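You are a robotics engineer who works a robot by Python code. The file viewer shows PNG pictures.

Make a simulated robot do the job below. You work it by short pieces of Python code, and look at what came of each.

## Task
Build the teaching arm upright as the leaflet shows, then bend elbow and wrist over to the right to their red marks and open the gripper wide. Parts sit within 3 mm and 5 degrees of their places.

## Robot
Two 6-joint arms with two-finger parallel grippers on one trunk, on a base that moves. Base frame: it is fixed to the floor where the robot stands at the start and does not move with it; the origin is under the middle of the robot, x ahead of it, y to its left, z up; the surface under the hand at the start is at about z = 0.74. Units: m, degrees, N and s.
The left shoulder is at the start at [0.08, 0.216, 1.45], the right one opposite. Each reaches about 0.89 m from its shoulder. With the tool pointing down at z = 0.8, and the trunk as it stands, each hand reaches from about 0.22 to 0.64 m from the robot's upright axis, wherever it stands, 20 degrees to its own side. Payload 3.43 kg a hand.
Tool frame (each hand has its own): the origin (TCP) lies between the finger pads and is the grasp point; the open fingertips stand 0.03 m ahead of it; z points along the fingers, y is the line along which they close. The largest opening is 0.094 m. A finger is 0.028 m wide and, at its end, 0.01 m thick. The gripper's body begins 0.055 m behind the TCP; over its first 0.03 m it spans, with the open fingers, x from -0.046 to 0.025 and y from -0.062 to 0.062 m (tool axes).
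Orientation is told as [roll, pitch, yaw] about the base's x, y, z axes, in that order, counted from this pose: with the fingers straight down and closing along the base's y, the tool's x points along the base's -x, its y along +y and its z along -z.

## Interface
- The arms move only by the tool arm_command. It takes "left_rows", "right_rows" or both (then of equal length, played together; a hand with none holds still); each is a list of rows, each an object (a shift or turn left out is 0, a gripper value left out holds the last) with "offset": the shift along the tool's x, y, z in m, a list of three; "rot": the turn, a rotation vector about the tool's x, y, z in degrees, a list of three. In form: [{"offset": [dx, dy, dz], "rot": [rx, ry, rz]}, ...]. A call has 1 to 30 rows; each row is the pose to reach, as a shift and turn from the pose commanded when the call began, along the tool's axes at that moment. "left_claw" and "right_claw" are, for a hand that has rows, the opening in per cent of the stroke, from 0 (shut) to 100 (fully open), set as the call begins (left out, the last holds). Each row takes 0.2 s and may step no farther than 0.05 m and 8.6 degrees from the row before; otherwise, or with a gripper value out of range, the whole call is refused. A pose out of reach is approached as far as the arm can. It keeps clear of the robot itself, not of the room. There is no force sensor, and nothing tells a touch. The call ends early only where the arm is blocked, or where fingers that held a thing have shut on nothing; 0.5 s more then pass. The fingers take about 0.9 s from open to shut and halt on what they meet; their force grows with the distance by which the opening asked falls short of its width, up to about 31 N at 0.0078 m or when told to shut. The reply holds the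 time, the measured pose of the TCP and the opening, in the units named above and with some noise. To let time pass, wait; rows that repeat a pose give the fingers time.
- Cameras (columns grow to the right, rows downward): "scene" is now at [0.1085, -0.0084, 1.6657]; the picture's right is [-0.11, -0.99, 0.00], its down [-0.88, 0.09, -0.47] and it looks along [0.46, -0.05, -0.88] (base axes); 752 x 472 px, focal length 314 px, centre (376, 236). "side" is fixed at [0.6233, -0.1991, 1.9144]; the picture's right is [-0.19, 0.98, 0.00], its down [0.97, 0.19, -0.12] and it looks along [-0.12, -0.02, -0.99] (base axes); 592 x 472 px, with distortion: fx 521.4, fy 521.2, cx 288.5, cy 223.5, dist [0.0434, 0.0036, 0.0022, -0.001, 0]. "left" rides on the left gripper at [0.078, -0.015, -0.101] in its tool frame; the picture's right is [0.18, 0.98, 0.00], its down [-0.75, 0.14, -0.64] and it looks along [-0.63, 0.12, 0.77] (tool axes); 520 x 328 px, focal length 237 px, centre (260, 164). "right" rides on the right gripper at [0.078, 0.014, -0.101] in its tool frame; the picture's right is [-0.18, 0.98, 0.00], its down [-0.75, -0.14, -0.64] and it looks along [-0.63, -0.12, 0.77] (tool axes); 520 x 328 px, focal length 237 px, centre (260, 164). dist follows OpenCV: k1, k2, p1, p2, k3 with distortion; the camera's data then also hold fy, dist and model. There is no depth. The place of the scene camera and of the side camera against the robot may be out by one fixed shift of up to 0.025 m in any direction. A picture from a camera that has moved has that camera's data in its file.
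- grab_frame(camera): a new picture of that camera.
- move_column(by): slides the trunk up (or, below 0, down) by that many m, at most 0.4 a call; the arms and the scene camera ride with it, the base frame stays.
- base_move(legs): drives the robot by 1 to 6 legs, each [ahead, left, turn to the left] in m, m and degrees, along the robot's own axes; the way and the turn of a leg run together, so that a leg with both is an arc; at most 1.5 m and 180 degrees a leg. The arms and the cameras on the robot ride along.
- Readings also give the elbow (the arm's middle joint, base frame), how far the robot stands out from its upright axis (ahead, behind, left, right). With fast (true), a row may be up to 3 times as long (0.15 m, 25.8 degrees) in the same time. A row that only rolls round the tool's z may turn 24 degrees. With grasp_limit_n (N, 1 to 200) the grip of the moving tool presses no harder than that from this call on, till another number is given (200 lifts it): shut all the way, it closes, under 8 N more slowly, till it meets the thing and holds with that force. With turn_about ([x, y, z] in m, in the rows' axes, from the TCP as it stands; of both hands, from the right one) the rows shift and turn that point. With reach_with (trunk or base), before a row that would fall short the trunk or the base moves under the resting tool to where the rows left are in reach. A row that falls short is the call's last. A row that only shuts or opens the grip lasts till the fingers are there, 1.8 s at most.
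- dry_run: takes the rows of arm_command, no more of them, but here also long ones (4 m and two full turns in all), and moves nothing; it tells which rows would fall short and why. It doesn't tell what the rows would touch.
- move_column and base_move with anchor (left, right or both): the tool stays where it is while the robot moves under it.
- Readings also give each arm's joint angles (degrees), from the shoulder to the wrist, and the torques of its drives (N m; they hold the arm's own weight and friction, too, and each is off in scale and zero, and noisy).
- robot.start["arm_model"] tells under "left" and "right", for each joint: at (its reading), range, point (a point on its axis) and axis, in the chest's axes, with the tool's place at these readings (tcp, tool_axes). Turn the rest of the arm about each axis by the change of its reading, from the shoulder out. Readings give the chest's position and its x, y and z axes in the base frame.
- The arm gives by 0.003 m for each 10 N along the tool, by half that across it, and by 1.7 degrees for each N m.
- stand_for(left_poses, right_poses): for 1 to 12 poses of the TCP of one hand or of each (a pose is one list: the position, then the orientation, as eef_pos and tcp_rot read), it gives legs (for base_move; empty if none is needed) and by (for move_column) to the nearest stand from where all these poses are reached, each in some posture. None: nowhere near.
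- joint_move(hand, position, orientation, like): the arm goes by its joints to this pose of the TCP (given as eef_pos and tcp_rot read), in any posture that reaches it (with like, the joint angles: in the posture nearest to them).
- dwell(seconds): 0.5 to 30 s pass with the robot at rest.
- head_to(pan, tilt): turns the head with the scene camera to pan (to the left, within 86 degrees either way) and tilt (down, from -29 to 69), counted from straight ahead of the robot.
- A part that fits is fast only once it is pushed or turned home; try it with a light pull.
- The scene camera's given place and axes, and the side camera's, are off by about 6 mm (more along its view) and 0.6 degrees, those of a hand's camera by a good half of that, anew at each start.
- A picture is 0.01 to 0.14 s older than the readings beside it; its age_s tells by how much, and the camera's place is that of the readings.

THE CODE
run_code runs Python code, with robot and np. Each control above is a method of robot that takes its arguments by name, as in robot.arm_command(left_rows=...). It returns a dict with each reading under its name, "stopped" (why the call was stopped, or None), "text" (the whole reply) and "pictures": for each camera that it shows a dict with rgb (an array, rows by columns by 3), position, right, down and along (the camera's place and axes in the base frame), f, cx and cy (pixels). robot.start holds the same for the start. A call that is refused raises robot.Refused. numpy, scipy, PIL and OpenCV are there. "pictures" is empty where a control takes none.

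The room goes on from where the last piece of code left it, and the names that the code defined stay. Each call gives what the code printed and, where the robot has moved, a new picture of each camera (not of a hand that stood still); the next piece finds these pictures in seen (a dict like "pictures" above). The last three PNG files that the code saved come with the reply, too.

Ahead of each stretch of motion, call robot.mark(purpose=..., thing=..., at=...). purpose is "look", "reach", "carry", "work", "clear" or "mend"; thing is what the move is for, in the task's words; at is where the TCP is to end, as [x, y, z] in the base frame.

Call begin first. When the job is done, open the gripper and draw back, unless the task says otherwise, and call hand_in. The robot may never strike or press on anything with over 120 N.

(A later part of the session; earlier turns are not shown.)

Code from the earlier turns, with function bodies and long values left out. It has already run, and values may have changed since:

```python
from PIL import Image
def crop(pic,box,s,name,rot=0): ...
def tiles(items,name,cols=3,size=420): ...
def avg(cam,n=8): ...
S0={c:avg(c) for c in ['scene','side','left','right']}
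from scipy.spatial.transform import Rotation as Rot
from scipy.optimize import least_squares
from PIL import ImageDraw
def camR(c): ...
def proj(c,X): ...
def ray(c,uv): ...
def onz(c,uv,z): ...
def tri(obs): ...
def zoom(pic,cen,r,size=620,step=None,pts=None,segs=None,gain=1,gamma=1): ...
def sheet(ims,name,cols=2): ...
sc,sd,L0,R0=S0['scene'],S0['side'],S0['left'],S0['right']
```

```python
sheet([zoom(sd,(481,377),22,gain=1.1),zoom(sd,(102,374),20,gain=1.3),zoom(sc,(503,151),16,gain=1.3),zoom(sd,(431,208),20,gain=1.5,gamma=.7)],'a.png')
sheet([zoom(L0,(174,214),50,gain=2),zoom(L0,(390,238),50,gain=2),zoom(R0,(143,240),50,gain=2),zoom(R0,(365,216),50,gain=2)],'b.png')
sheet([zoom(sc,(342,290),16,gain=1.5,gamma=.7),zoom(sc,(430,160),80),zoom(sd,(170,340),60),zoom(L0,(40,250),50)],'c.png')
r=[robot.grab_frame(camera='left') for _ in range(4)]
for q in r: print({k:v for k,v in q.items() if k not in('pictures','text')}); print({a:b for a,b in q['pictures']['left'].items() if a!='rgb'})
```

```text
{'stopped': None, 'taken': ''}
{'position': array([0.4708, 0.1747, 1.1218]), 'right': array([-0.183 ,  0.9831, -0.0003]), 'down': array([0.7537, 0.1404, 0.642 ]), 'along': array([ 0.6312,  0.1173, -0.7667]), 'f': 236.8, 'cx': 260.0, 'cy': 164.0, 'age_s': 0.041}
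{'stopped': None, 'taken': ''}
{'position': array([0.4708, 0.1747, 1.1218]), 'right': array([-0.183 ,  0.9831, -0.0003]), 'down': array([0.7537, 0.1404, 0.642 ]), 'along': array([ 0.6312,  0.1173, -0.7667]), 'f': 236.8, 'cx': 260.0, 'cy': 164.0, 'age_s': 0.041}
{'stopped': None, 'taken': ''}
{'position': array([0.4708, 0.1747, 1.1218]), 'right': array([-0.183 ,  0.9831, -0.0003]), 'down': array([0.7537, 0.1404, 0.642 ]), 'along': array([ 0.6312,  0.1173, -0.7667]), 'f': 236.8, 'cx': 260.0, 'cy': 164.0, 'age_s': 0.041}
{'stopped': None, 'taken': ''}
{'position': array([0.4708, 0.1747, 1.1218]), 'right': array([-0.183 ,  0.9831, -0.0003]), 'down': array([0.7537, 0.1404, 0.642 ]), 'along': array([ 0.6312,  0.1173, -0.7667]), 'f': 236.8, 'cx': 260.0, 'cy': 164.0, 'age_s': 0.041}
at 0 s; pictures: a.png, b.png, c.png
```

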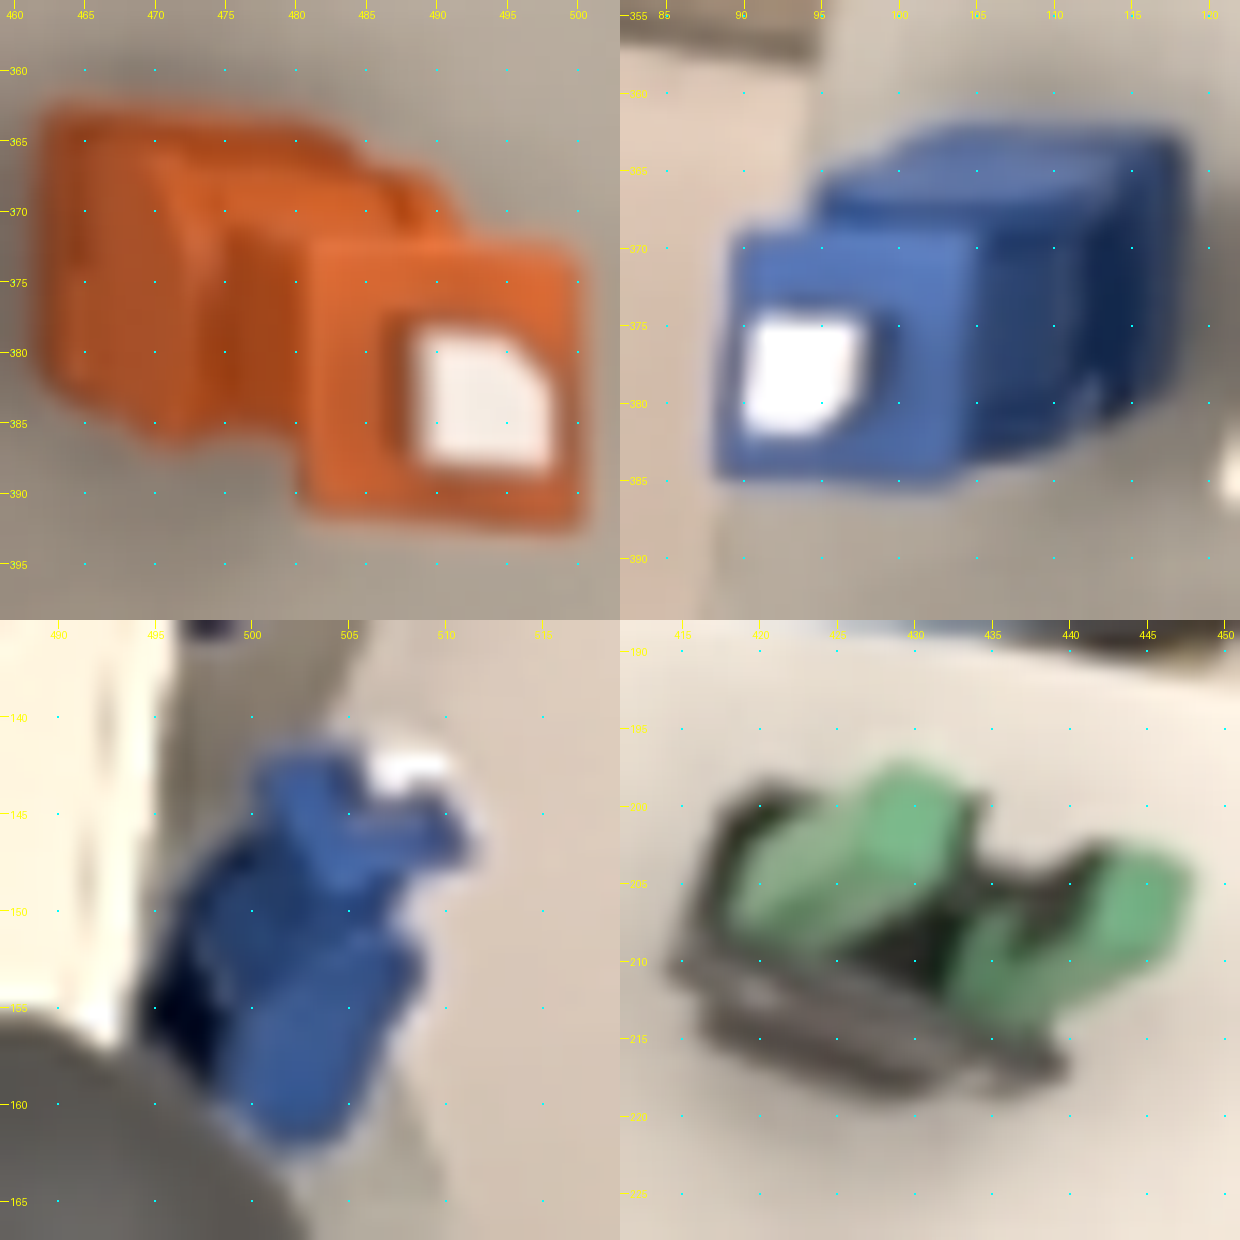

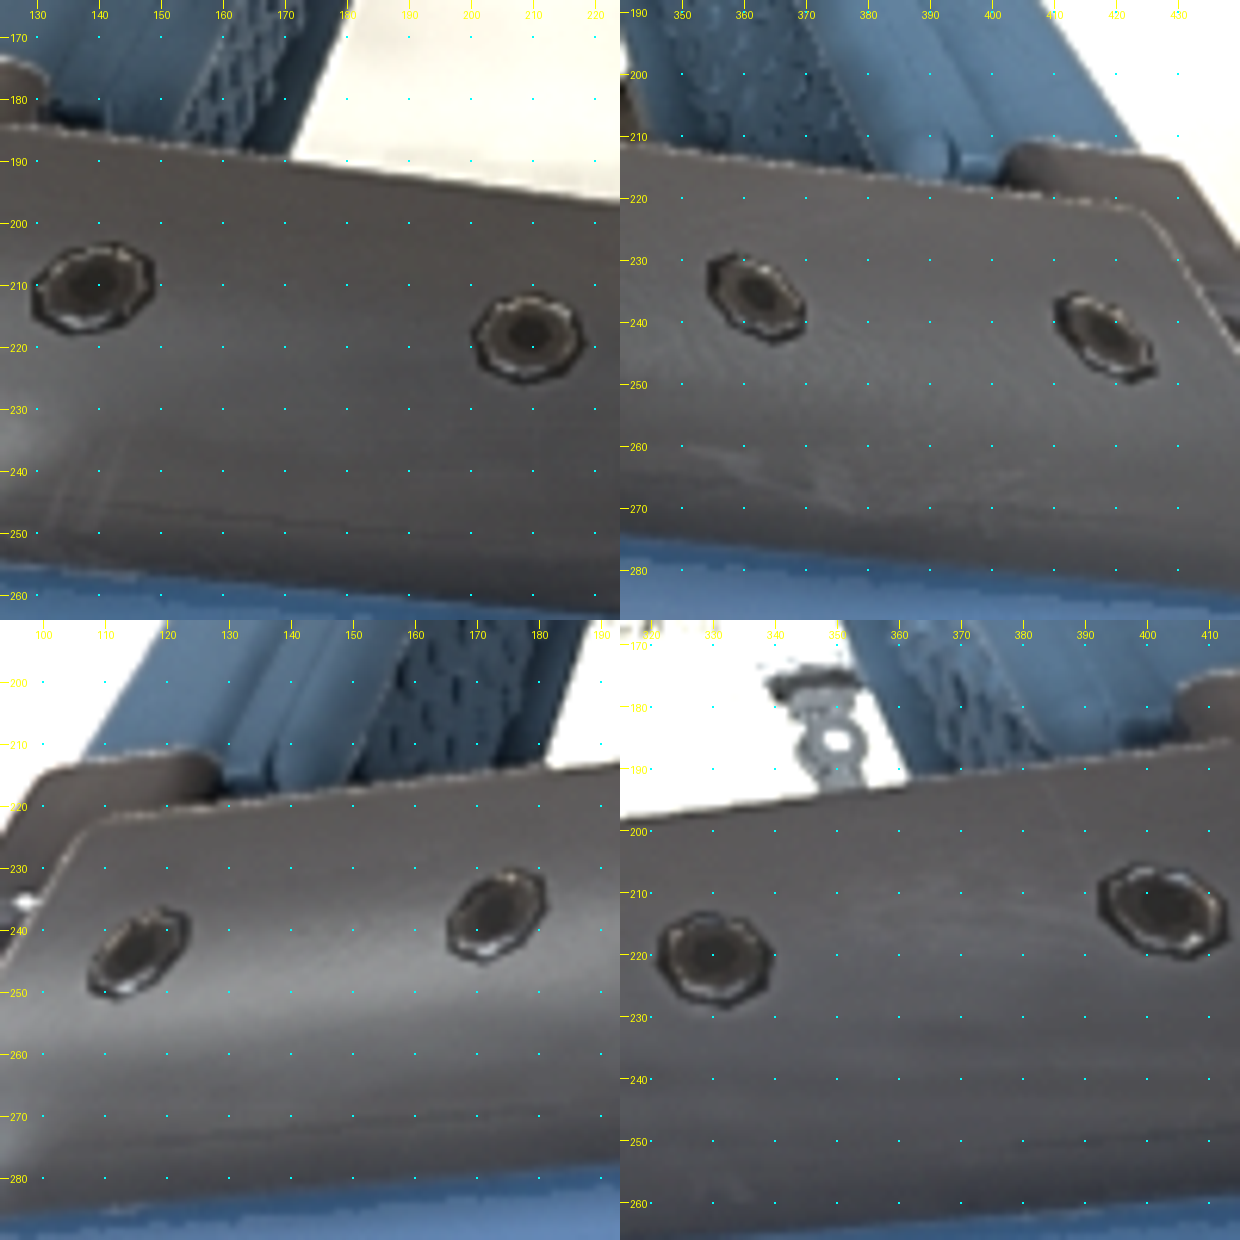

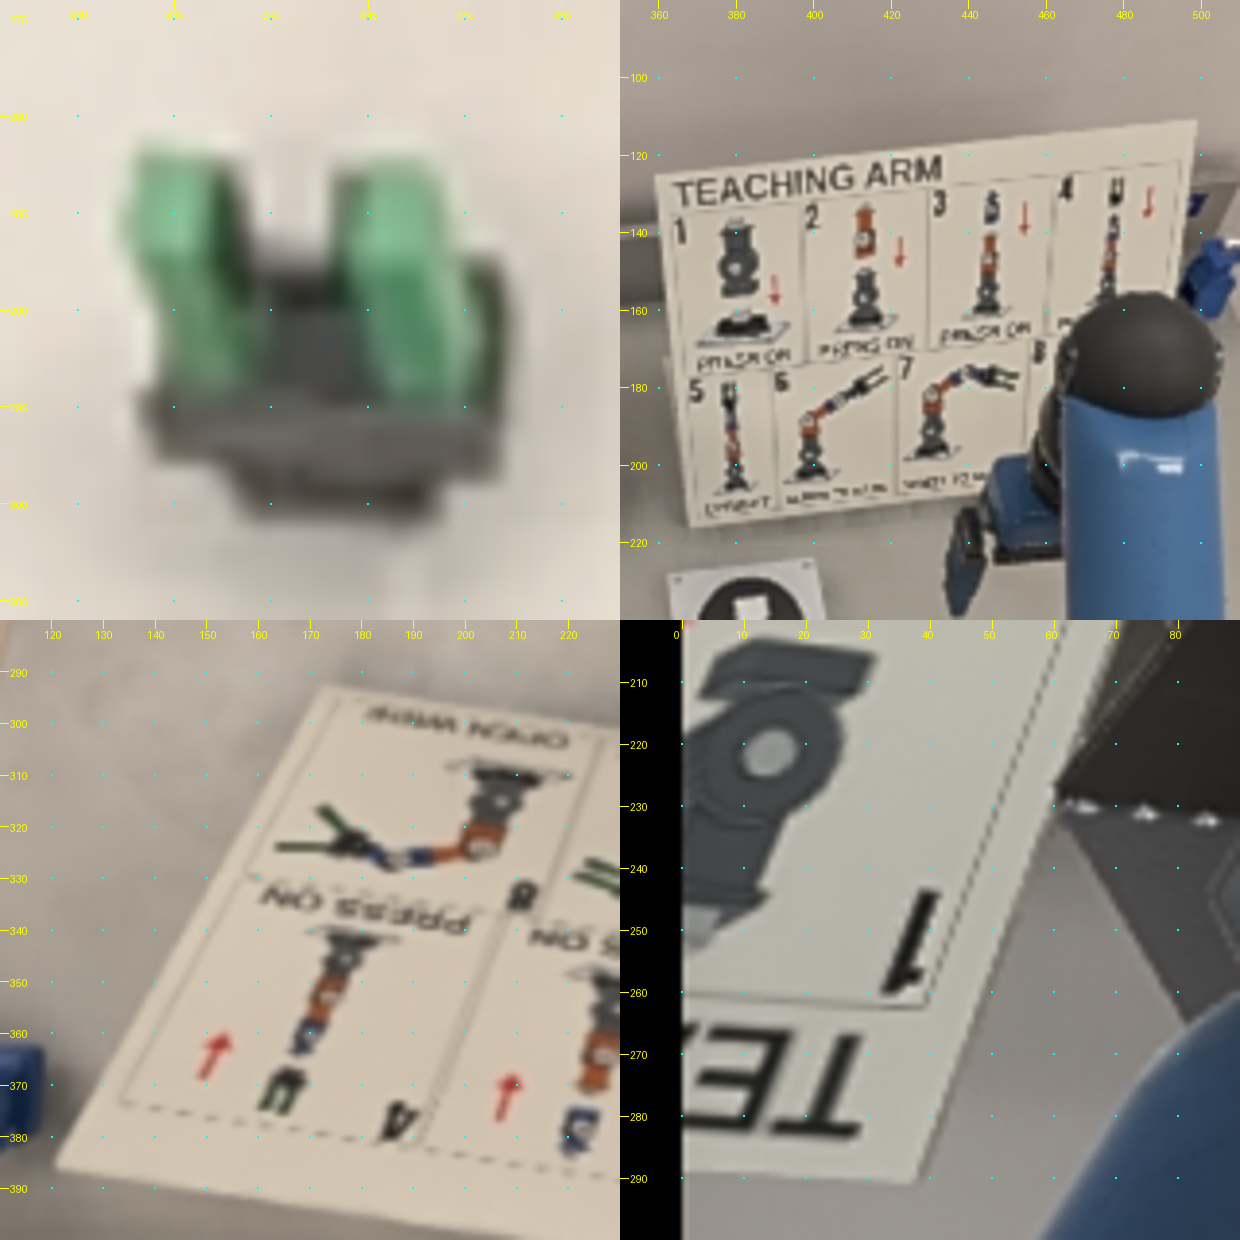

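```python
RD=np.diag([-1.,1,-1])
def rpy2R(r): return Rot.from_euler('xyz',r,degrees=True).as_matrix()@RD
def R2rpy(R): return Rot.from_matrix(R@RD).as_euler('xyz',degrees=True)
def Rz(a): return Rot.from_euler('z',a,degrees=True).as_matrix()
def Rx(a): return Rot.from_euler('x',a,degrees=True).as_matrix()
def Ry(a): return Rot.from_euler('y',a,degrees=True).as_matrix()
def rv(v): return Rot.from_rotvec(v,degrees=True).as_matrix()
st=robot.start
MNT={}; MS={'left':[],'right':[]}
def addmount(h,res,pic):
    R=rpy2R(res[h+'_tcp_rot']);p=np.array(res[h+'_eef_pos'])
    MS[h].append((R.T@(pic['position']-p),R.T@camR(pic)))
    MNT[h]=(np.mean([m[0] for m in MS[h]],0),Rot.from_matrix([m[1] for m in MS[h]]).mean().as_matrix())
for h in('left','right'): addmount(h,st,S0[h]); print(MNT[h])
PIC={}
def reg(name,cam,pic): 
    PIC[name]=dict(pic,cam=cam,name=name)
reg('sc0','scene',sc);reg('sd0','side',sd);reg('L0','left',L0);reg('R0','right',R0)
PAR={};PRI={}
def par(n,v,s):
    v=np.atleast_1d(np.array(v,float)); PAR[n]=v.copy(); PRI[n]=(v.copy(),np.ones_like(v)*s)
for c in('scene','side'): par('t_'+c,[0,0,0],.015);par('r_'+c,[0,0,0],.6)
for c in('left','right'): par('t_'+c,[0,0,0],.003);par('r_'+c,[0,0,0],.35)
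def cc(pic,P=None):
    P=P or PAR
    if isinstance(pic,str): pic=PIC[pic]
    cam=pic['cam'];R=camR(pic);R2=R@rv(P['r_'+cam]);p=pic['position']+R@P['t_'+cam]
    n='n_'+pic.get('name','')
    if n in P: p=p+P[n][:3];R2=rv(P[n][3:])@R2
    return dict(pic,position=p,right=R2[:,0],down=R2[:,1],along=R2[:,2])
def toolcam(h,P=None):
    p,R=MNT[h]
    return cc(dict(position=p,right=R[:,0],down=R[:,1],along=R[:,2],f=236.8,cx=260.,cy=164.,cam=h),P)
def toolof(pic):
    if isinstance(pic,str): pic=PIC[pic]
    p,R=MNT[pic['cam']];Rt=camR(pic)@R.T
    return pic['position']-Rt@p,Rt
OBS=[]
def ob(pic,fn,uv,s=.5,tag=''): OBS.append((pic,fn,np.array(uv,float),s,tag))
def free(name,obs,s=.5):
    X,_=tri([(cc(p),np.array(uv)) for p,uv in obs]);par(name,X,1.)
    for p,uv in obs: ob(p,lambda P,n=name:P[n],uv,s,name)
# gripper features
par('tipw',.014,.0007);par('tipy',.047,.0005);par('tipz',.03,.0007);par('scr',[.025,-.06,.025,.045],.02)
for h,pts,scr in[('left',[(189.6,93.2),(190,133.5),(344.2,120.2),(328.3,154)],[(139,210.6),(209.3,218.4),(362,236.1),(418.3,242.4)]),
             ('right',[(183.2,119.2),(198,153.3),(340,92.3),(338.6,132)],[(115.4,243.7),(173.2,237.5),(330.3,220.8),(402.6,212.9)])]:
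    for uv,(a,b) in zip(pts,[(1,-1),(-1,-1),(1,1),(-1,1)]):
        ob('T'+h,lambda P,a=a,b=b:np.array([a*P['tipw'][0],b*P['tipy'][0],P['tipz'][0]]),uv,.6,'tip')
    for uv,(i,b) in zip(scr,[(3,-1),(2,-1),(2,1),(3,1)]):
        ob('T'+h,lambda P,i=i,b=b:np.array([P['scr'][0],b*P['scr'][i],P['scr'][1]]),uv,.4,'scr')
def loc(P,n,v):
    q=P[n];return np.array([q[0],q[1],0])+Rz(q[2])@np.array(v)
par('plate',[.56,-.07,0],[.1,.1,20]);par('pl_d',[.057,.745],.05);par('zt',.74,.01)
def scw(a,b): return lambda P:loc(P,'plate',[a*P['pl_d'][0],b*P['pl_d'][0],P['pl_d'][1]])
for p,a,b,uv in[('sc0',1,1,(364.85,229.63)),('sc0',1,-1,(398.1,225.9)),('sc0',-1,1,(368.7,260.4)),('sc0',-1,-1,(403.9,256.6)),
  ('sd0',-1,-1,(330.55,240.07)),('sd0',-1,1,(380.4,248.5)),('sd0',1,-1,(322.7,290.3)),('sd0',1,1,(373.3,298.8)),
  ('R0',-1,-1,(354.97,55.03)),('R0',-1,1,(448.6,35.3)),('R0',1,1,(427,115)),('L0',1,-1,(31.46,39.4)),('L0',1,1,(113.2,52.7))]: ob(p,scw(a,b),uv,.3,'screw')
free('lf_bl',[('sc0',(368,216.1)),('sd0',(362.3,321.6)),('L0',(111.3,84.6))])
free('lf_tl',[('sc0',(358.9,125)),('sd0',(371.6,425.3)),('L0',(37.6,291))])
free('lf_tr',[('sc0',(499,111)),('sd0',(120.4,385.8))])
free('hub1',[('sc0',(379.5,149.2)),('sd0',(337.4,387.2)),('L0',(14.1,221.4))],.4)
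free('hub6',[('sc0',(398.7,197.5)),('sd0',(311.5,328.8)),('L0',(24.8,104.7)),('R0',(350,185.3))],.4)
free('hub5',[('sd0',(343.6,331.6)),('L0',(73.2,106.4))],.4)
free('peg_pp',[('sc0',(379.2,234.4)),('sd0',(358.8,275.8)),('L0',(53.6,17.6)),('R0',(414.3,105.6))],.6)
free('peg_pm',[('sc0',(388,233.4)),('sd0',(346.4,273.9)),('L0',(33,14.2)),('R0',(393,109.3))],.6)
# parts: frame such that yaw 0 = as assembled (front to -x)
par('grey',[.70,.06,200],[.1,.1,30]);par('g_d',[.023,.12],.05);par('g_f',[.026,.026],.02)
def top(n,d,a,b): return lambda P:loc(P,n,[a*P[d][0],b*P[d][0],P['zt'][0]+P[d][1]])
def foot(n,d,a,b): return lambda P:loc(P,n,[a*P[d][0],b*P[d][1],P['zt'][0]])
for p,a,b,uv in[('sd0',1,1,(398.7,345.7)),('sd0',1,-1,(420.2,341.5)),('sd0',-1,-1,(425.5,363.8)),('sd0',-1,1,(403.5,368.4)),
   ('sc0',-1,-1,(327.5,189.3)),('sc0',-1,1,(339.8,183.7)),('sc0',1,1,(346.3,193.8)),('R0',1,1,(485.5,194.7)),('R0',-1,1,(487.5,210.3))]: ob(p,top('grey','g_d',a,b),uv,.7,'gtop')
for p,a,b,uv in[('sd0',1,1,(386.7,339.5)),('sd0',1,-1,(408.7,334.4)),('sc0',1,-1,(337.3,217.8)),('sc0',1,1,(350.2,212)),('R0',1,1,(439.6,150)),('R0',1,-1,(473,136.3))]: ob(p,foot('grey','g_f',a,b),uv,.7,'gfoot')
par('orange',[.72,.22,-80],[.1,.1,30]);par('o_d',[.02,.11],.05);par('o_f',[.022,.022],.02)
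for p,a,b,uv in[('sd0',1,-1,(480.6,371.6)),('sd0',-1,-1,(500.6,372.4)),('sd0',-1,1,(500.6,393.2)),('sd0',1,1,(480,392)),
   ('L0',1,-1,(242,166)),('L0',-1,-1,(267,167)),('L0',-1,1,(265.4,184)),('L0',1,1,(242.3,183.3))]: ob(p,top('orange','o_d',a,b),uv,.6,'otop')
for p,a,b,uv in[('sd0',1,-1,(461.6,362)),('sd0',1,1,(461,382.5)),('L0',1,-1,(244.3,127.7)),('L0',-1,-1,(267,128.6))]: ob(p,foot('orange','o_f',a,b),uv,.7,'ofoot')
par('blue',[.86,-.55,190],[.1,.1,30]);par('b_d',[.016,.09],.05);par('b_f',[.019,.019],.003)
for p,a,b,uv in[('sd0',1,1,(89,368.7)),('sd0',1,-1,(105.2,369)),('sd0',-1,-1,(103.6,385.8)),('sd0',-1,1,(87.7,385.2)),
   ('sc0',-1,-1,(500,142.3)),('sc0',1,1,(512,147.2)),('sc0',1,-1,(504,149))]: ob(p,top('blue','b_d',a,b),uv,.7,'btop')
for p,a,b,uv in[('sd0',1,-1,(119,362.3)),('sd0',-1,-1,(117.6,379.5)),('sc0',-1,-1,(493.3,156))]: ob(p,foot('blue','b_f',a,b),uv,.8,'bfoot')
free('gtL',[('sc0',(334.8,284.4)),('sd0',(444.6,206.2))],.7)
free('gtR',[('sc0',(347,284.8)),('sd0',(429.7,200.8))],.7)
EXTRA=[]
def solve(show=True,only=None):
    names=[n for n in PAR if only is None or n in only]
    x0=np.concatenate([PAR[n] for n in names]);sg=np.concatenate([PRI[n][1] for n in names]);mu=np.concatenate([PRI[n][0] for n in names])
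    def un(x):
        P=dict(PAR);i=0
        for n in names: k=len(PAR[n]);P[n]=x[i:i+k];i+=k
        return P
    def res(x):
        P=un(x);C={};r=[]
        for p,fn,uv,s,t in OBS:
            if p not in C: C[p]=toolcam(p[1:],P) if p[0]=='T' else cc(p,P)
            r.append((proj(C[p],fn(P))[0]-uv)/s)
        for e in EXTRA: r.append(e(P))
        return np.concatenate(r+[(x-mu)/sg])
    o=least_squares(res,x0,x_scale='jac',loss='soft_l1',f_scale=2.)
    PAR.update(un(o.x));sd_=un(np.sqrt(np.diag(np.linalg.inv(o.jac.T@o.jac))))
    if show:
        for n in names:
            if show is True or n in show: print(n,PAR[n],'+-',sd_[n])
        r=o.fun[:2*len(OBS)].reshape(-1,2);print('rms',np.sqrt((r**2).mean()))
        for (p,fn,uv,s,t),e in zip(OBS,r):
            if np.abs(e).max()>2: print('  out',p,t,uv,e*s)
solve()
```

```text
(array([ 0.0781, -0.0131, -0.1005]), array([[ 0.183 , -0.7548, -0.6299],
       [ 0.9831,  0.1405,  0.1173],
       [-0.0001, -0.6407,  0.7678]]))
(array([ 0.0795,  0.0125, -0.1005]), array([[-0.1857, -0.7529, -0.6315],
       [ 0.9826, -0.1425, -0.119 ],
       [-0.0004, -0.6426,  0.7662]]))
t_scene [0.007  0.0075 0.0072] +- [0.005  0.0063 0.0031]
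r_scene [-0.0429 -0.3021 -0.1591] +- [0.3536 0.2838 0.1619]
t_side [-0.0077 -0.0081  0.0138] +- [0.005  0.0048 0.0026]
r_side [-0.2077 -0.2334  0.2773] +- [0.2428 0.2417 0.167 ]
t_left [-0.0048  0.0012  0.0004] +- [0.0004 0.0007 0.0014]
r_left [ 0.1222 -0.0114 -0.0515] +- [0.1927 0.1438 0.0757]
t_right [0.001  0.0016 0.0025] +- [0.0003 0.0007 0.0014]
r_right [-0.135  -0.0195 -0.2122] +- [0.1937 0.1333 0.0844]
tipw [0.0136] +- [0.0002]
tipy [0.0473] +- [0.0004]
tipz [0.0299] +- [0.0007]
scr [ 0.0239 -0.0625  0.0214  0.0391] +- [0.0008 0.0011 0.0004 0.0007]
plate [ 0.5549 -0.0837  1.4225] +- [0.0012 0.0005 0.1518]
pl_d [0.0559 0.7465] +- [0.0002 0.0018]
zt [0.7393] +- [0.0024]
lf_bl [ 0.6623 -0.0411  0.7438] +- [0.0016 0.0009 0.0025]
lf_tl [ 0.8131 -0.0355  1.003 ] +- [0.0019 0.0011 0.0017]
lf_tr [ 0.8306 -0.456   1.    ] +- [0.0023 0.0021 0.0037]
hub1 [ 0.7761 -0.0927  0.9373] +- [0.0017 0.001  0.0018]
hub6 [ 0.6949 -0.1488  0.7918] +- [0.0016 0.0007 0.002 ]
hub5 [ 0.6881 -0.0821  0.7862] +- [0.0016 0.0009 0.0022]
peg_pp [ 0.5671 -0.0709  0.7832] +- [0.0013 0.0006 0.0019]
peg_pm [ 0.5687 -0.0967  0.7807] +- [0.0013 0.0007 0.0019]
grey [  0.7025   0.051  203.6017] +- [0.0016 0.0008 0.8003]
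g_d [0.0218 0.1047] +- [0.0004 0.0015]
g_f [0.0249 0.025 ] +- [0.0012 0.0006]
orange [  0.7235   0.2073 -82.2152] +- [0.0018 0.0009 0.7556]
o_d [0.019  0.1073] +- [0.0003 0.0015]
o_f [0.0213 0.0212] +- [0.0008 0.0009]
blue [  0.8673  -0.5587 189.0918] +- [0.0022 0.0024 1.4533]
b_d [0.0161 0.073 ] +- [0.0005 0.0033]
b_f [0.0179 0.0192] +- [0.0011 0.0016]
gtL [0.3966 0.0703 0.8399] +- [0.0017 0.0017 0.0048]
gtR [0.3916 0.0379 0.842 ] +- [0.0017 0.0016 0.0048]
rms 0.3148279852187768
at 0 s; pictures: none, as the robot has not moved
```

```python
AM=st['arm_model']
def fk(h,q,full=False):
    m=AM[h];R=np.eye(3);t=np.zeros(3);pts=[]
    for i in range(7):
        a=np.array(m['axis'][i]);p=np.array(m['point'][i]);pts.append(R@p+t)
        if np.linalg.norm(a)<.5: continue
        Ri=rv(a/np.linalg.norm(a)*(q[i]-m['at'][i]))
        t=t+R@(p-Ri@p);R=R@Ri
    out=(R@np.array(m['tcp'])+t,R@np.array(m['tool_axes']).T)
    return out+(pts,) if full else out
def ik(h,p,R,stand=(0,0,0,1.45),q0=None):
    m=AM[h];B=Rz(stand[2]);pl=B.T@(np.array(p)-[stand[0],stand[1],stand[3]]);Rl=B.T@R
    idx=[0,1,3,4,5,6];rg=np.array(m['range'])[idx]
    q=np.array(m['at'] if q0 is None else q0,float)
    def f(x):
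        qq=q.copy();qq[idx]=x;a,b=fk(h,qq)
        return np.r_[(a-pl)*1000,Rot.from_matrix(b@Rl.T).as_rotvec(degrees=True)*3]
    o=least_squares(f,np.clip(q[idx],rg[:,0]+.1,rg[:,1]-.1),bounds=(rg[:,0],rg[:,1]))
    q[idx]=o.x;return np.round(q,0),round(float(np.linalg.norm(o.fun)),1)
S=cc('sd0');C=cc('sc0')
print('table corner',onz(S,(141,144),.74),onz(S,(565,210),.74),onz(S,(86,400),.74),onz(C,(559,287),.74),onz(C,(272,323),.74))
for z in(.2,.3,.4): print(z,[onz(S,uv,z)[:2] for uv in[(333,147),(413,181),(369,38),(447,73),(470,150),(430,143),(395,75),(312,163)]])
print('legs',onz(C,(275,350),0),onz(C,(292,347),0))
for stand in[(0,0,0,1.22),(.06,0,0,1.32),(.1,0,0,1.38),(.05,0,-15,1.38),(.08,0,-15,1.42)]:
    print(stand)
    for n,p,y in[('grey',(.7025,.051,.82),-66.4),('grey up',(.7025,.051,.92),-66.4),('greyP',(.555,-.084,.93),91.4),('or',(.7235,.207,.835),-82),('orP',(.555,-.084,1.02),1.4)]:
        print('  ',n,*ik('left',p,rpy2R([0,0,y]),stand))
print(robot.stand_for(left_poses=[[.7025,.051,.82,0,0,-66.4],[.555,-.084,.93,0,0,91.4],[.7235,.207,.835,0,0,-82],[.555,-.084,1.02,0,0,1.4]]))
print(robot.stand_for(right_poses=[[.867,-.559,.81,0,0,-81],[.867,-.559,.9,0,0,-81]]))
crop(sd,(280,0,500,220),5,'a.png');crop(sc,(180,270,580,400),3,'b.png')
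```

```text
table corner [ 0.3648 -0.6043  0.74  ] [0.3344 0.3575 0.74  ] [ 0.934 -0.592  0.74 ] [ 0.3542 -0.5951  0.74  ] [0.3347 0.2657 0.74  ]
0.2 [array([ 0.1371, -0.1572]), array([0.2011, 0.1233]), array([-0.2605, -0.1053]), array([-0.1866,  0.1745]), array([0.0624, 0.291 ]), array([0.0633, 0.1576]), array([-0.1477,  0.0038]), array([ 0.204, -0.216])]
0.3 [array([ 0.1652, -0.1602]), array([0.2254, 0.1038]), array([-0.209 , -0.1114]), array([-0.1395,  0.152 ]), array([0.0948, 0.2616]), array([0.0957, 0.1361]), array([-0.1029, -0.0087]), array([ 0.2281, -0.2156])]
0.4 [array([ 0.1933, -0.1632]), array([0.2497, 0.0843]), array([-0.1576, -0.1175]), array([-0.0923,  0.1295]), array([0.1273, 0.2323]), array([0.1282, 0.1146]), array([-0.058 , -0.0212]), array([ 0.2523, -0.2152])]
legs [0.3843 0.4705 0.    ] [0.39  0.386 0.   ]
(0, 0, 0, 1.22)
   grey [-15.  58.   0.  33.   0. -91. -52.] 0.0
   grey up [ -15.   59.    0.   48.    0. -107.  -52.] 0.0
   greyP [ -32.   41.    0.   83.    0. -115.  124.] 36.4
   or [ -1.  57.   0.  37.   0. -94. -81.] 0.0
   orP [ -32.   44.    0.   91.    0. -115.   34.] 76.3
(0.06, 0, 0, 1.32)
   grey [-16.  42.   0.  45.   0. -87. -50.] 0.0
   grey up [ -16.   42.    0.   63.    0. -105.  -50.] 0.0
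   greyP [ -36.   29.    0.   88.    0. -115.  127.] 6.9
   or [ -1.  41.   0.  50.   0. -91. -81.] 0.0
   orP [ -36.   29.    0.  100.    0. -115.   37.] 52.0
(0.1, 0, 0, 1.38)
   grey [-17.  35.   0.  47.   0. -82. -49.] 0.0
   grey up [ -17.   33.    0.   68.    0. -102.  -49.] 0.0
   greyP [ -39.   22.    0.   89.    0. -111.  130.] 0.0
   or [ -1.  33.   0.  53.   0. -86. -81.] 0.0
   orP [ -39.   23.    0.  101.    0. -115.   40.] 32.6
(0.05, 0, -15, 1.38)
   grey [  0.  32.   0.  52.   0. -84. -52.] 0.0
   grey up [   0.   31.    0.   72.    0. -103.  -52.] 0.0
   greyP [ -21.   19.    0.   93.    0. -112.  128.] 0.0
   or [ 17.  33.   0.  54.   0. -87. -84.] 0.0
   orP [ -21.   19.    0.  107.    0. -115.   38.] 37.3
(0.08, 0, -15, 1.42)
   grey [ -1.  28.   0.  52.   0. -80. -51.] 0.0
   grey up [  -1.   25.    0.   74.    0. -100.  -51.] 0.0
   greyP [ -23.   14.    0.   93.    0. -107.  130.] 0.0
   or [ 17.  28.   0.  55.   0. -83. -84.] 0.0
   orP [ -23.   15.    0.  107.    0. -115.   40.] 22.4
{'stopped': None, 'text': 'legs: None\nby: None', 'legs': None, 'by': None, 'pictures': {}}
{'stopped': None, 'text': 'legs: [[0.225, -0.225, 0.0]]\nby: -0.2', 'legs': [[0.225, -0.225, 0.0]], 'by': -0.2, 'pictures': {}}
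at 0 s; pictures: scene, side, a.png, b.png
```

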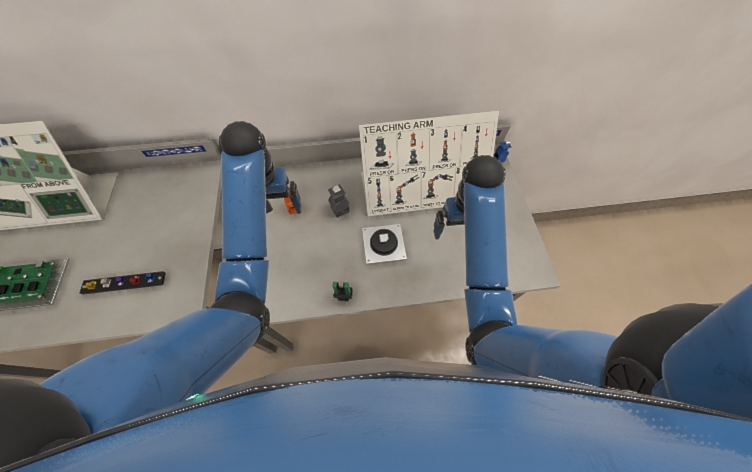

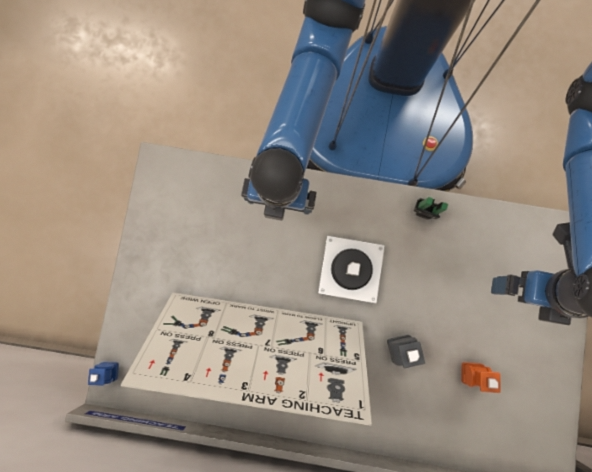

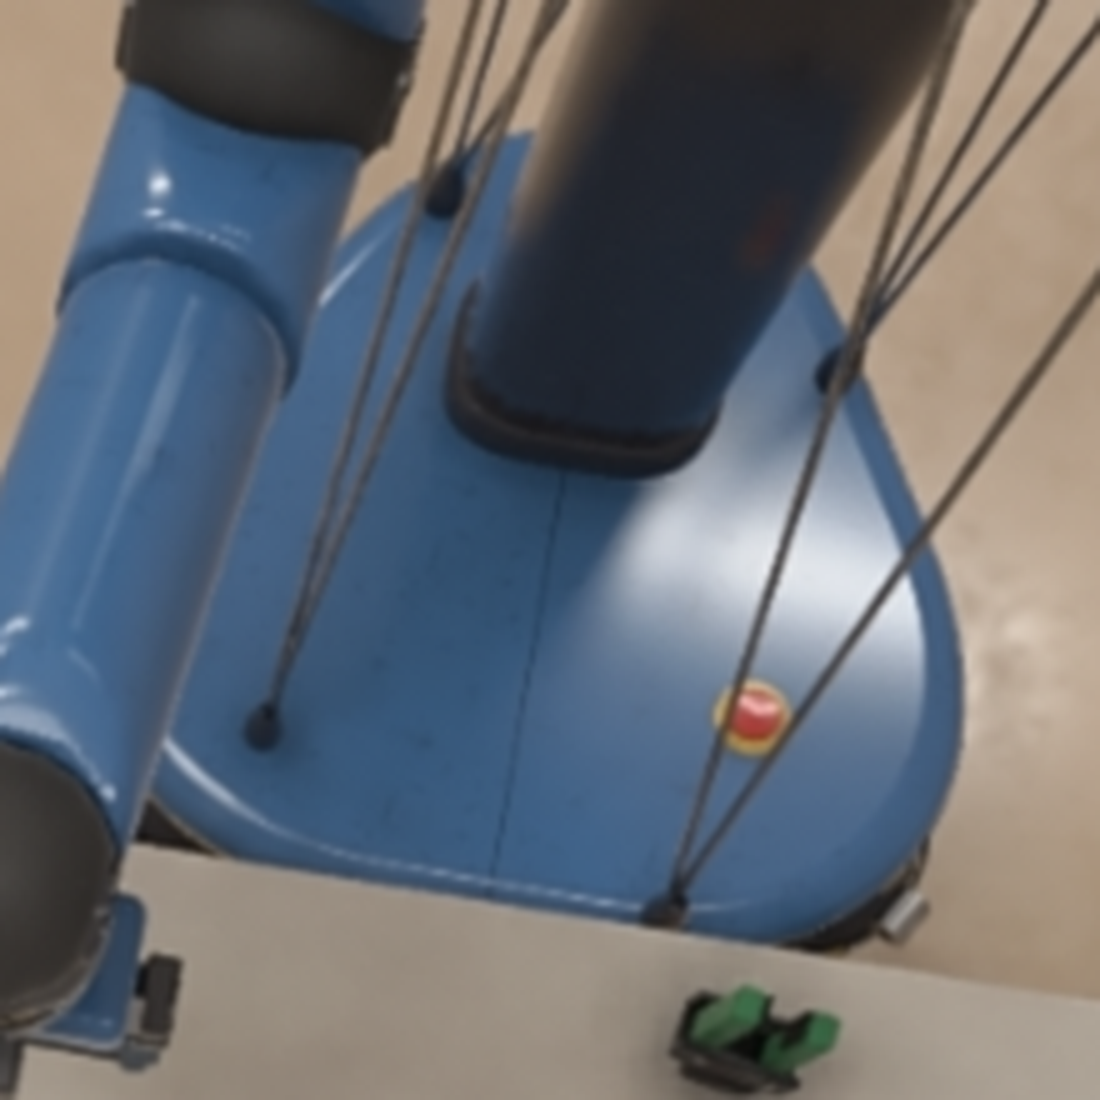

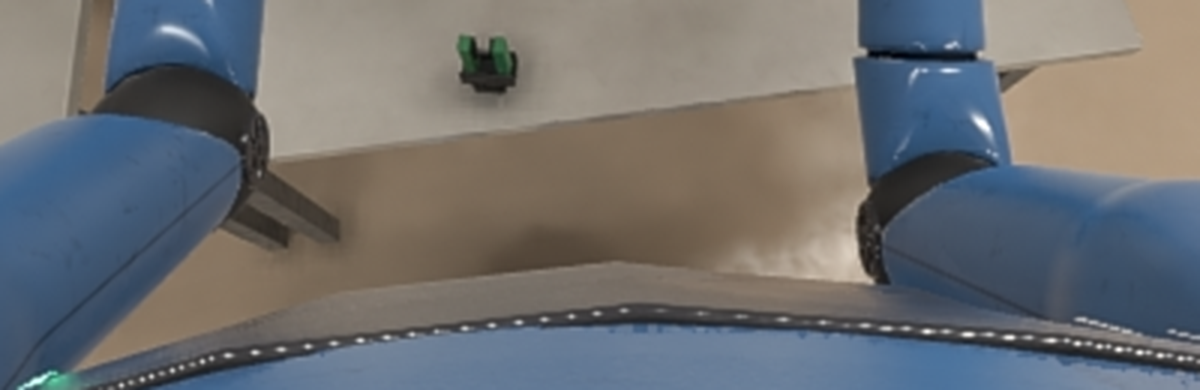

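```python
LAST=dict(st)
def upd(r):
    global LAST
    LAST.update({k:v for k,v in r.items() if k!='pictures'})
    for h in('left','right'):
        if h in r.get('pictures',{}) and h+'_eef_pos' in r: addmount(h,r,r['pictures'][h])
    return r
def leg_to(x,y,hd):
    x0,y0,h0=LAST['robot x, y, heading'];d=Rz(-h0)[:2,:2]@np.array([x-x0,y-y0]);th=np.radians(hd-h0)
    if abs(th)>1e-4:
        M=np.array([[np.sin(th),-(1-np.cos(th))],[1-np.cos(th),np.sin(th)]])/th;d=np.linalg.solve(M,d)
    return [float(d[0]),float(d[1]),float(hd-h0)]
stand=(.096,.084,-20,1.45)
for n,p,y in[('grey',(.7025,.051,.825),-66.4),('greyP',(.555,-.084,.93),91.4),('or',(.7235,.207,.835),-82),('orP',(.555,-.084,1.0),1.4)]:
    print('  ',n,*ik('left',p,rpy2R([0,0,y]),stand))
print(ik('right',st['right_eef_pos'],rpy2R([0,0,0]),stand))
robot.mark(purpose='reach',thing='grey shoulder part of the teaching arm',at=[.7025,.051,.83])
r=upd(robot.base_move(legs=[leg_to(*stand[:3])],anchor='right'))
print(r['text'])
```

```text
grey [ -4.  29.   0.  46.   0. -75. -42.] 0.0
   greyP [ -28.   17.    0.   83.    0. -100.  139.] 0.0
   or [ 14.  23.   0.  57.   0. -80. -76.] 0.0
   orP [ -28.   19.    0.   93.    0. -112.   49.] 0.0
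(array([  -3.,    6.,    0.,  105.,    0., -112.,  -17.]), 0.0)
time_s: 3.3
left_eef_pos: [0.6751, 0.072, 1.0225]
left_tcp_rot: [0.0, 0.0, -20.1]
left_opening: 0.094
left_joint angles: [-3.4, 21.3, 0.0, 93.9, 0.0, -115.1, 3.4]
left_joint torques: [-0.53, 14.44, 0.44, 5.53, 0.05, -0.02, -0.09]
left_elbow: [0.3952, 0.1916, 1.128]
right_eef_pos: [0.4642, -0.26, 0.9714]
right_tcp_rot: [0.0, 0.1, 0.0]
right_opening: 0.0937
right_joint angles: [-2.9, 6.5, 0.0, 105.3, 0.0, -111.8, -17.0]
right_joint torques: [-1.58, 10.54, -0.23, 7.16, -0.04, -0.1, 0.21]
right_elbow: [0.1687, -0.1678, 1.0919]
trunk travel left (down, up): [-0.781, 0.059]
robot x, y, heading: [0.0925, 0.0844, -20.1]
stands out: [0.595, 0.395, 0.352, 0.371]
chest position: [0.0949, 0.0842, 1.4493]
chest axes: [[0.9392, -0.3433, -0.0003], [0.3433, 0.9392, -0.0001], [0.0003, 0.0, 1.0]]
head pan, tilt: [-6.1, 62.1]
at 3 s; pictures: scene, left, side
```

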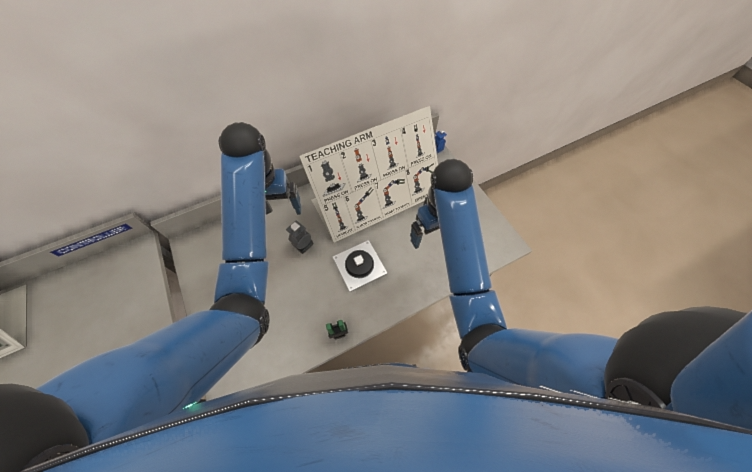

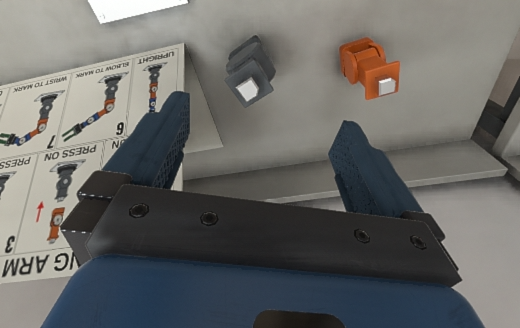

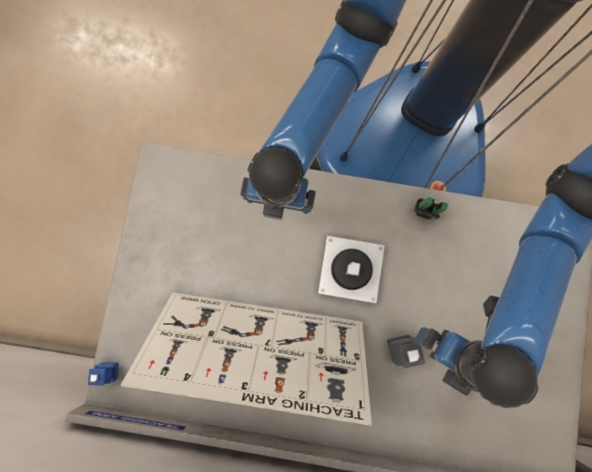

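```python
def grab(cam,name):
    p=robot.grab_frame(camera=cam)['pictures'][cam];reg(name,cam,p)
    if cam in('left','right'):
        addmount(cam,LAST,p);print(name,'mount',MS[cam][-1][0])
    par('n_'+name,np.zeros(6),np.array([.0007]*3+[.04]*3))
    return PIC[name]
for n in('L0','R0'): par('n_'+n,np.zeros(6),np.array([.0007]*3+[.04]*3))
grab('left','L1');grab('right','R1');grab('scene','sc1')
def rect(a,b,z,x0=0,y0=0): return np.array([[x0+a,y0+b,z],[x0-a,y0+b,z],[x0-a,y0-b,z],[x0+a,y0-b,z],[x0+a,y0+b,z]])
def box(a,b,z0,z1,x0=0,y0=0):
    r0,r1=rect(a,b,z0,x0,y0),rect(a,b,z1,x0,y0);return [r0,r1]+[np.array([r0[i],r1[i]]) for i in range(4)]
def circx(x,z,r,y=0):
    t=np.linspace(0,2*np.pi,49);return np.stack([np.full_like(t,x),y+r*np.sin(t),z+r*np.cos(t)],1)
def circz(z,r):
    t=np.linspace(0,2*np.pi,49);return np.stack([r*np.cos(t),r*np.sin(t),np.full_like(t,z)],1)
def pegp(a,z,c=.38): return np.array([[a,a,z],[-a,a,z],[-a,-a+2*a*c,z],[-a+2*a*c,-a,z],[a,-a,z],[a,a,z]])
def pose_of(n,z=None): q=PAR[n];return np.array([q[0],q[1],PAR['zt'][0] if z is None else z]),Rz(q[2])
def over(pic,model,pose,r=None,size=620,lines=True,**k):
    c=cc(pic) if isinstance(pic,str) else pic;p,R=pose
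    sg=[proj(c,p+m@R.T) for m in model];A=np.concatenate(sg)
    cen=(A.min(0)+A.max(0))/2;r=r or int((A.max(0)-A.min(0)).max()/2*1.15+3)
    return zoom(c,cen,r,size,segs=sg if lines else None,**k)
GREY=box(.025,.025,0,.018)+[circx(.022,.05,.032),circx(-.022,.05,.032),rect(.022,.022,.105),pegp(.013,.119)]
ORANGE=box(.021,.021,0,.018)+[circx(.021,.045,.021),circx(-.021,.045,.021),rect(.019,.019,.107),pegp(.010,.121)]
PLATE=[rect(.065,.065,.0065),circz(.0065,.046),circz(.029,.044),pegp(.014,.029),pegp(.013,.043)]
sheet([over('L1',GREY,pose_of('grey'),gain=1.5),over('L1',ORANGE,pose_of('orange')),over('R1',GREY,pose_of('grey'),gain=1.5),over('R1',PLATE,pose_of('plate'),gamma=.7)],'a.png')
sheet([over('L1',GREY,pose_of('grey'),gain=1.5,lines=False),over('L1',ORANGE,pose_of('orange'),lines=False)],'b.png')
crop(PIC['L1'],(0,40,200,290),5,'c.png',180)
```

```text
L1 mount [ 0.0778 -0.0138 -0.0988]
R1 mount [ 0.078   0.015  -0.1016]
at 3 s; pictures: a.png, b.png, c.png
```

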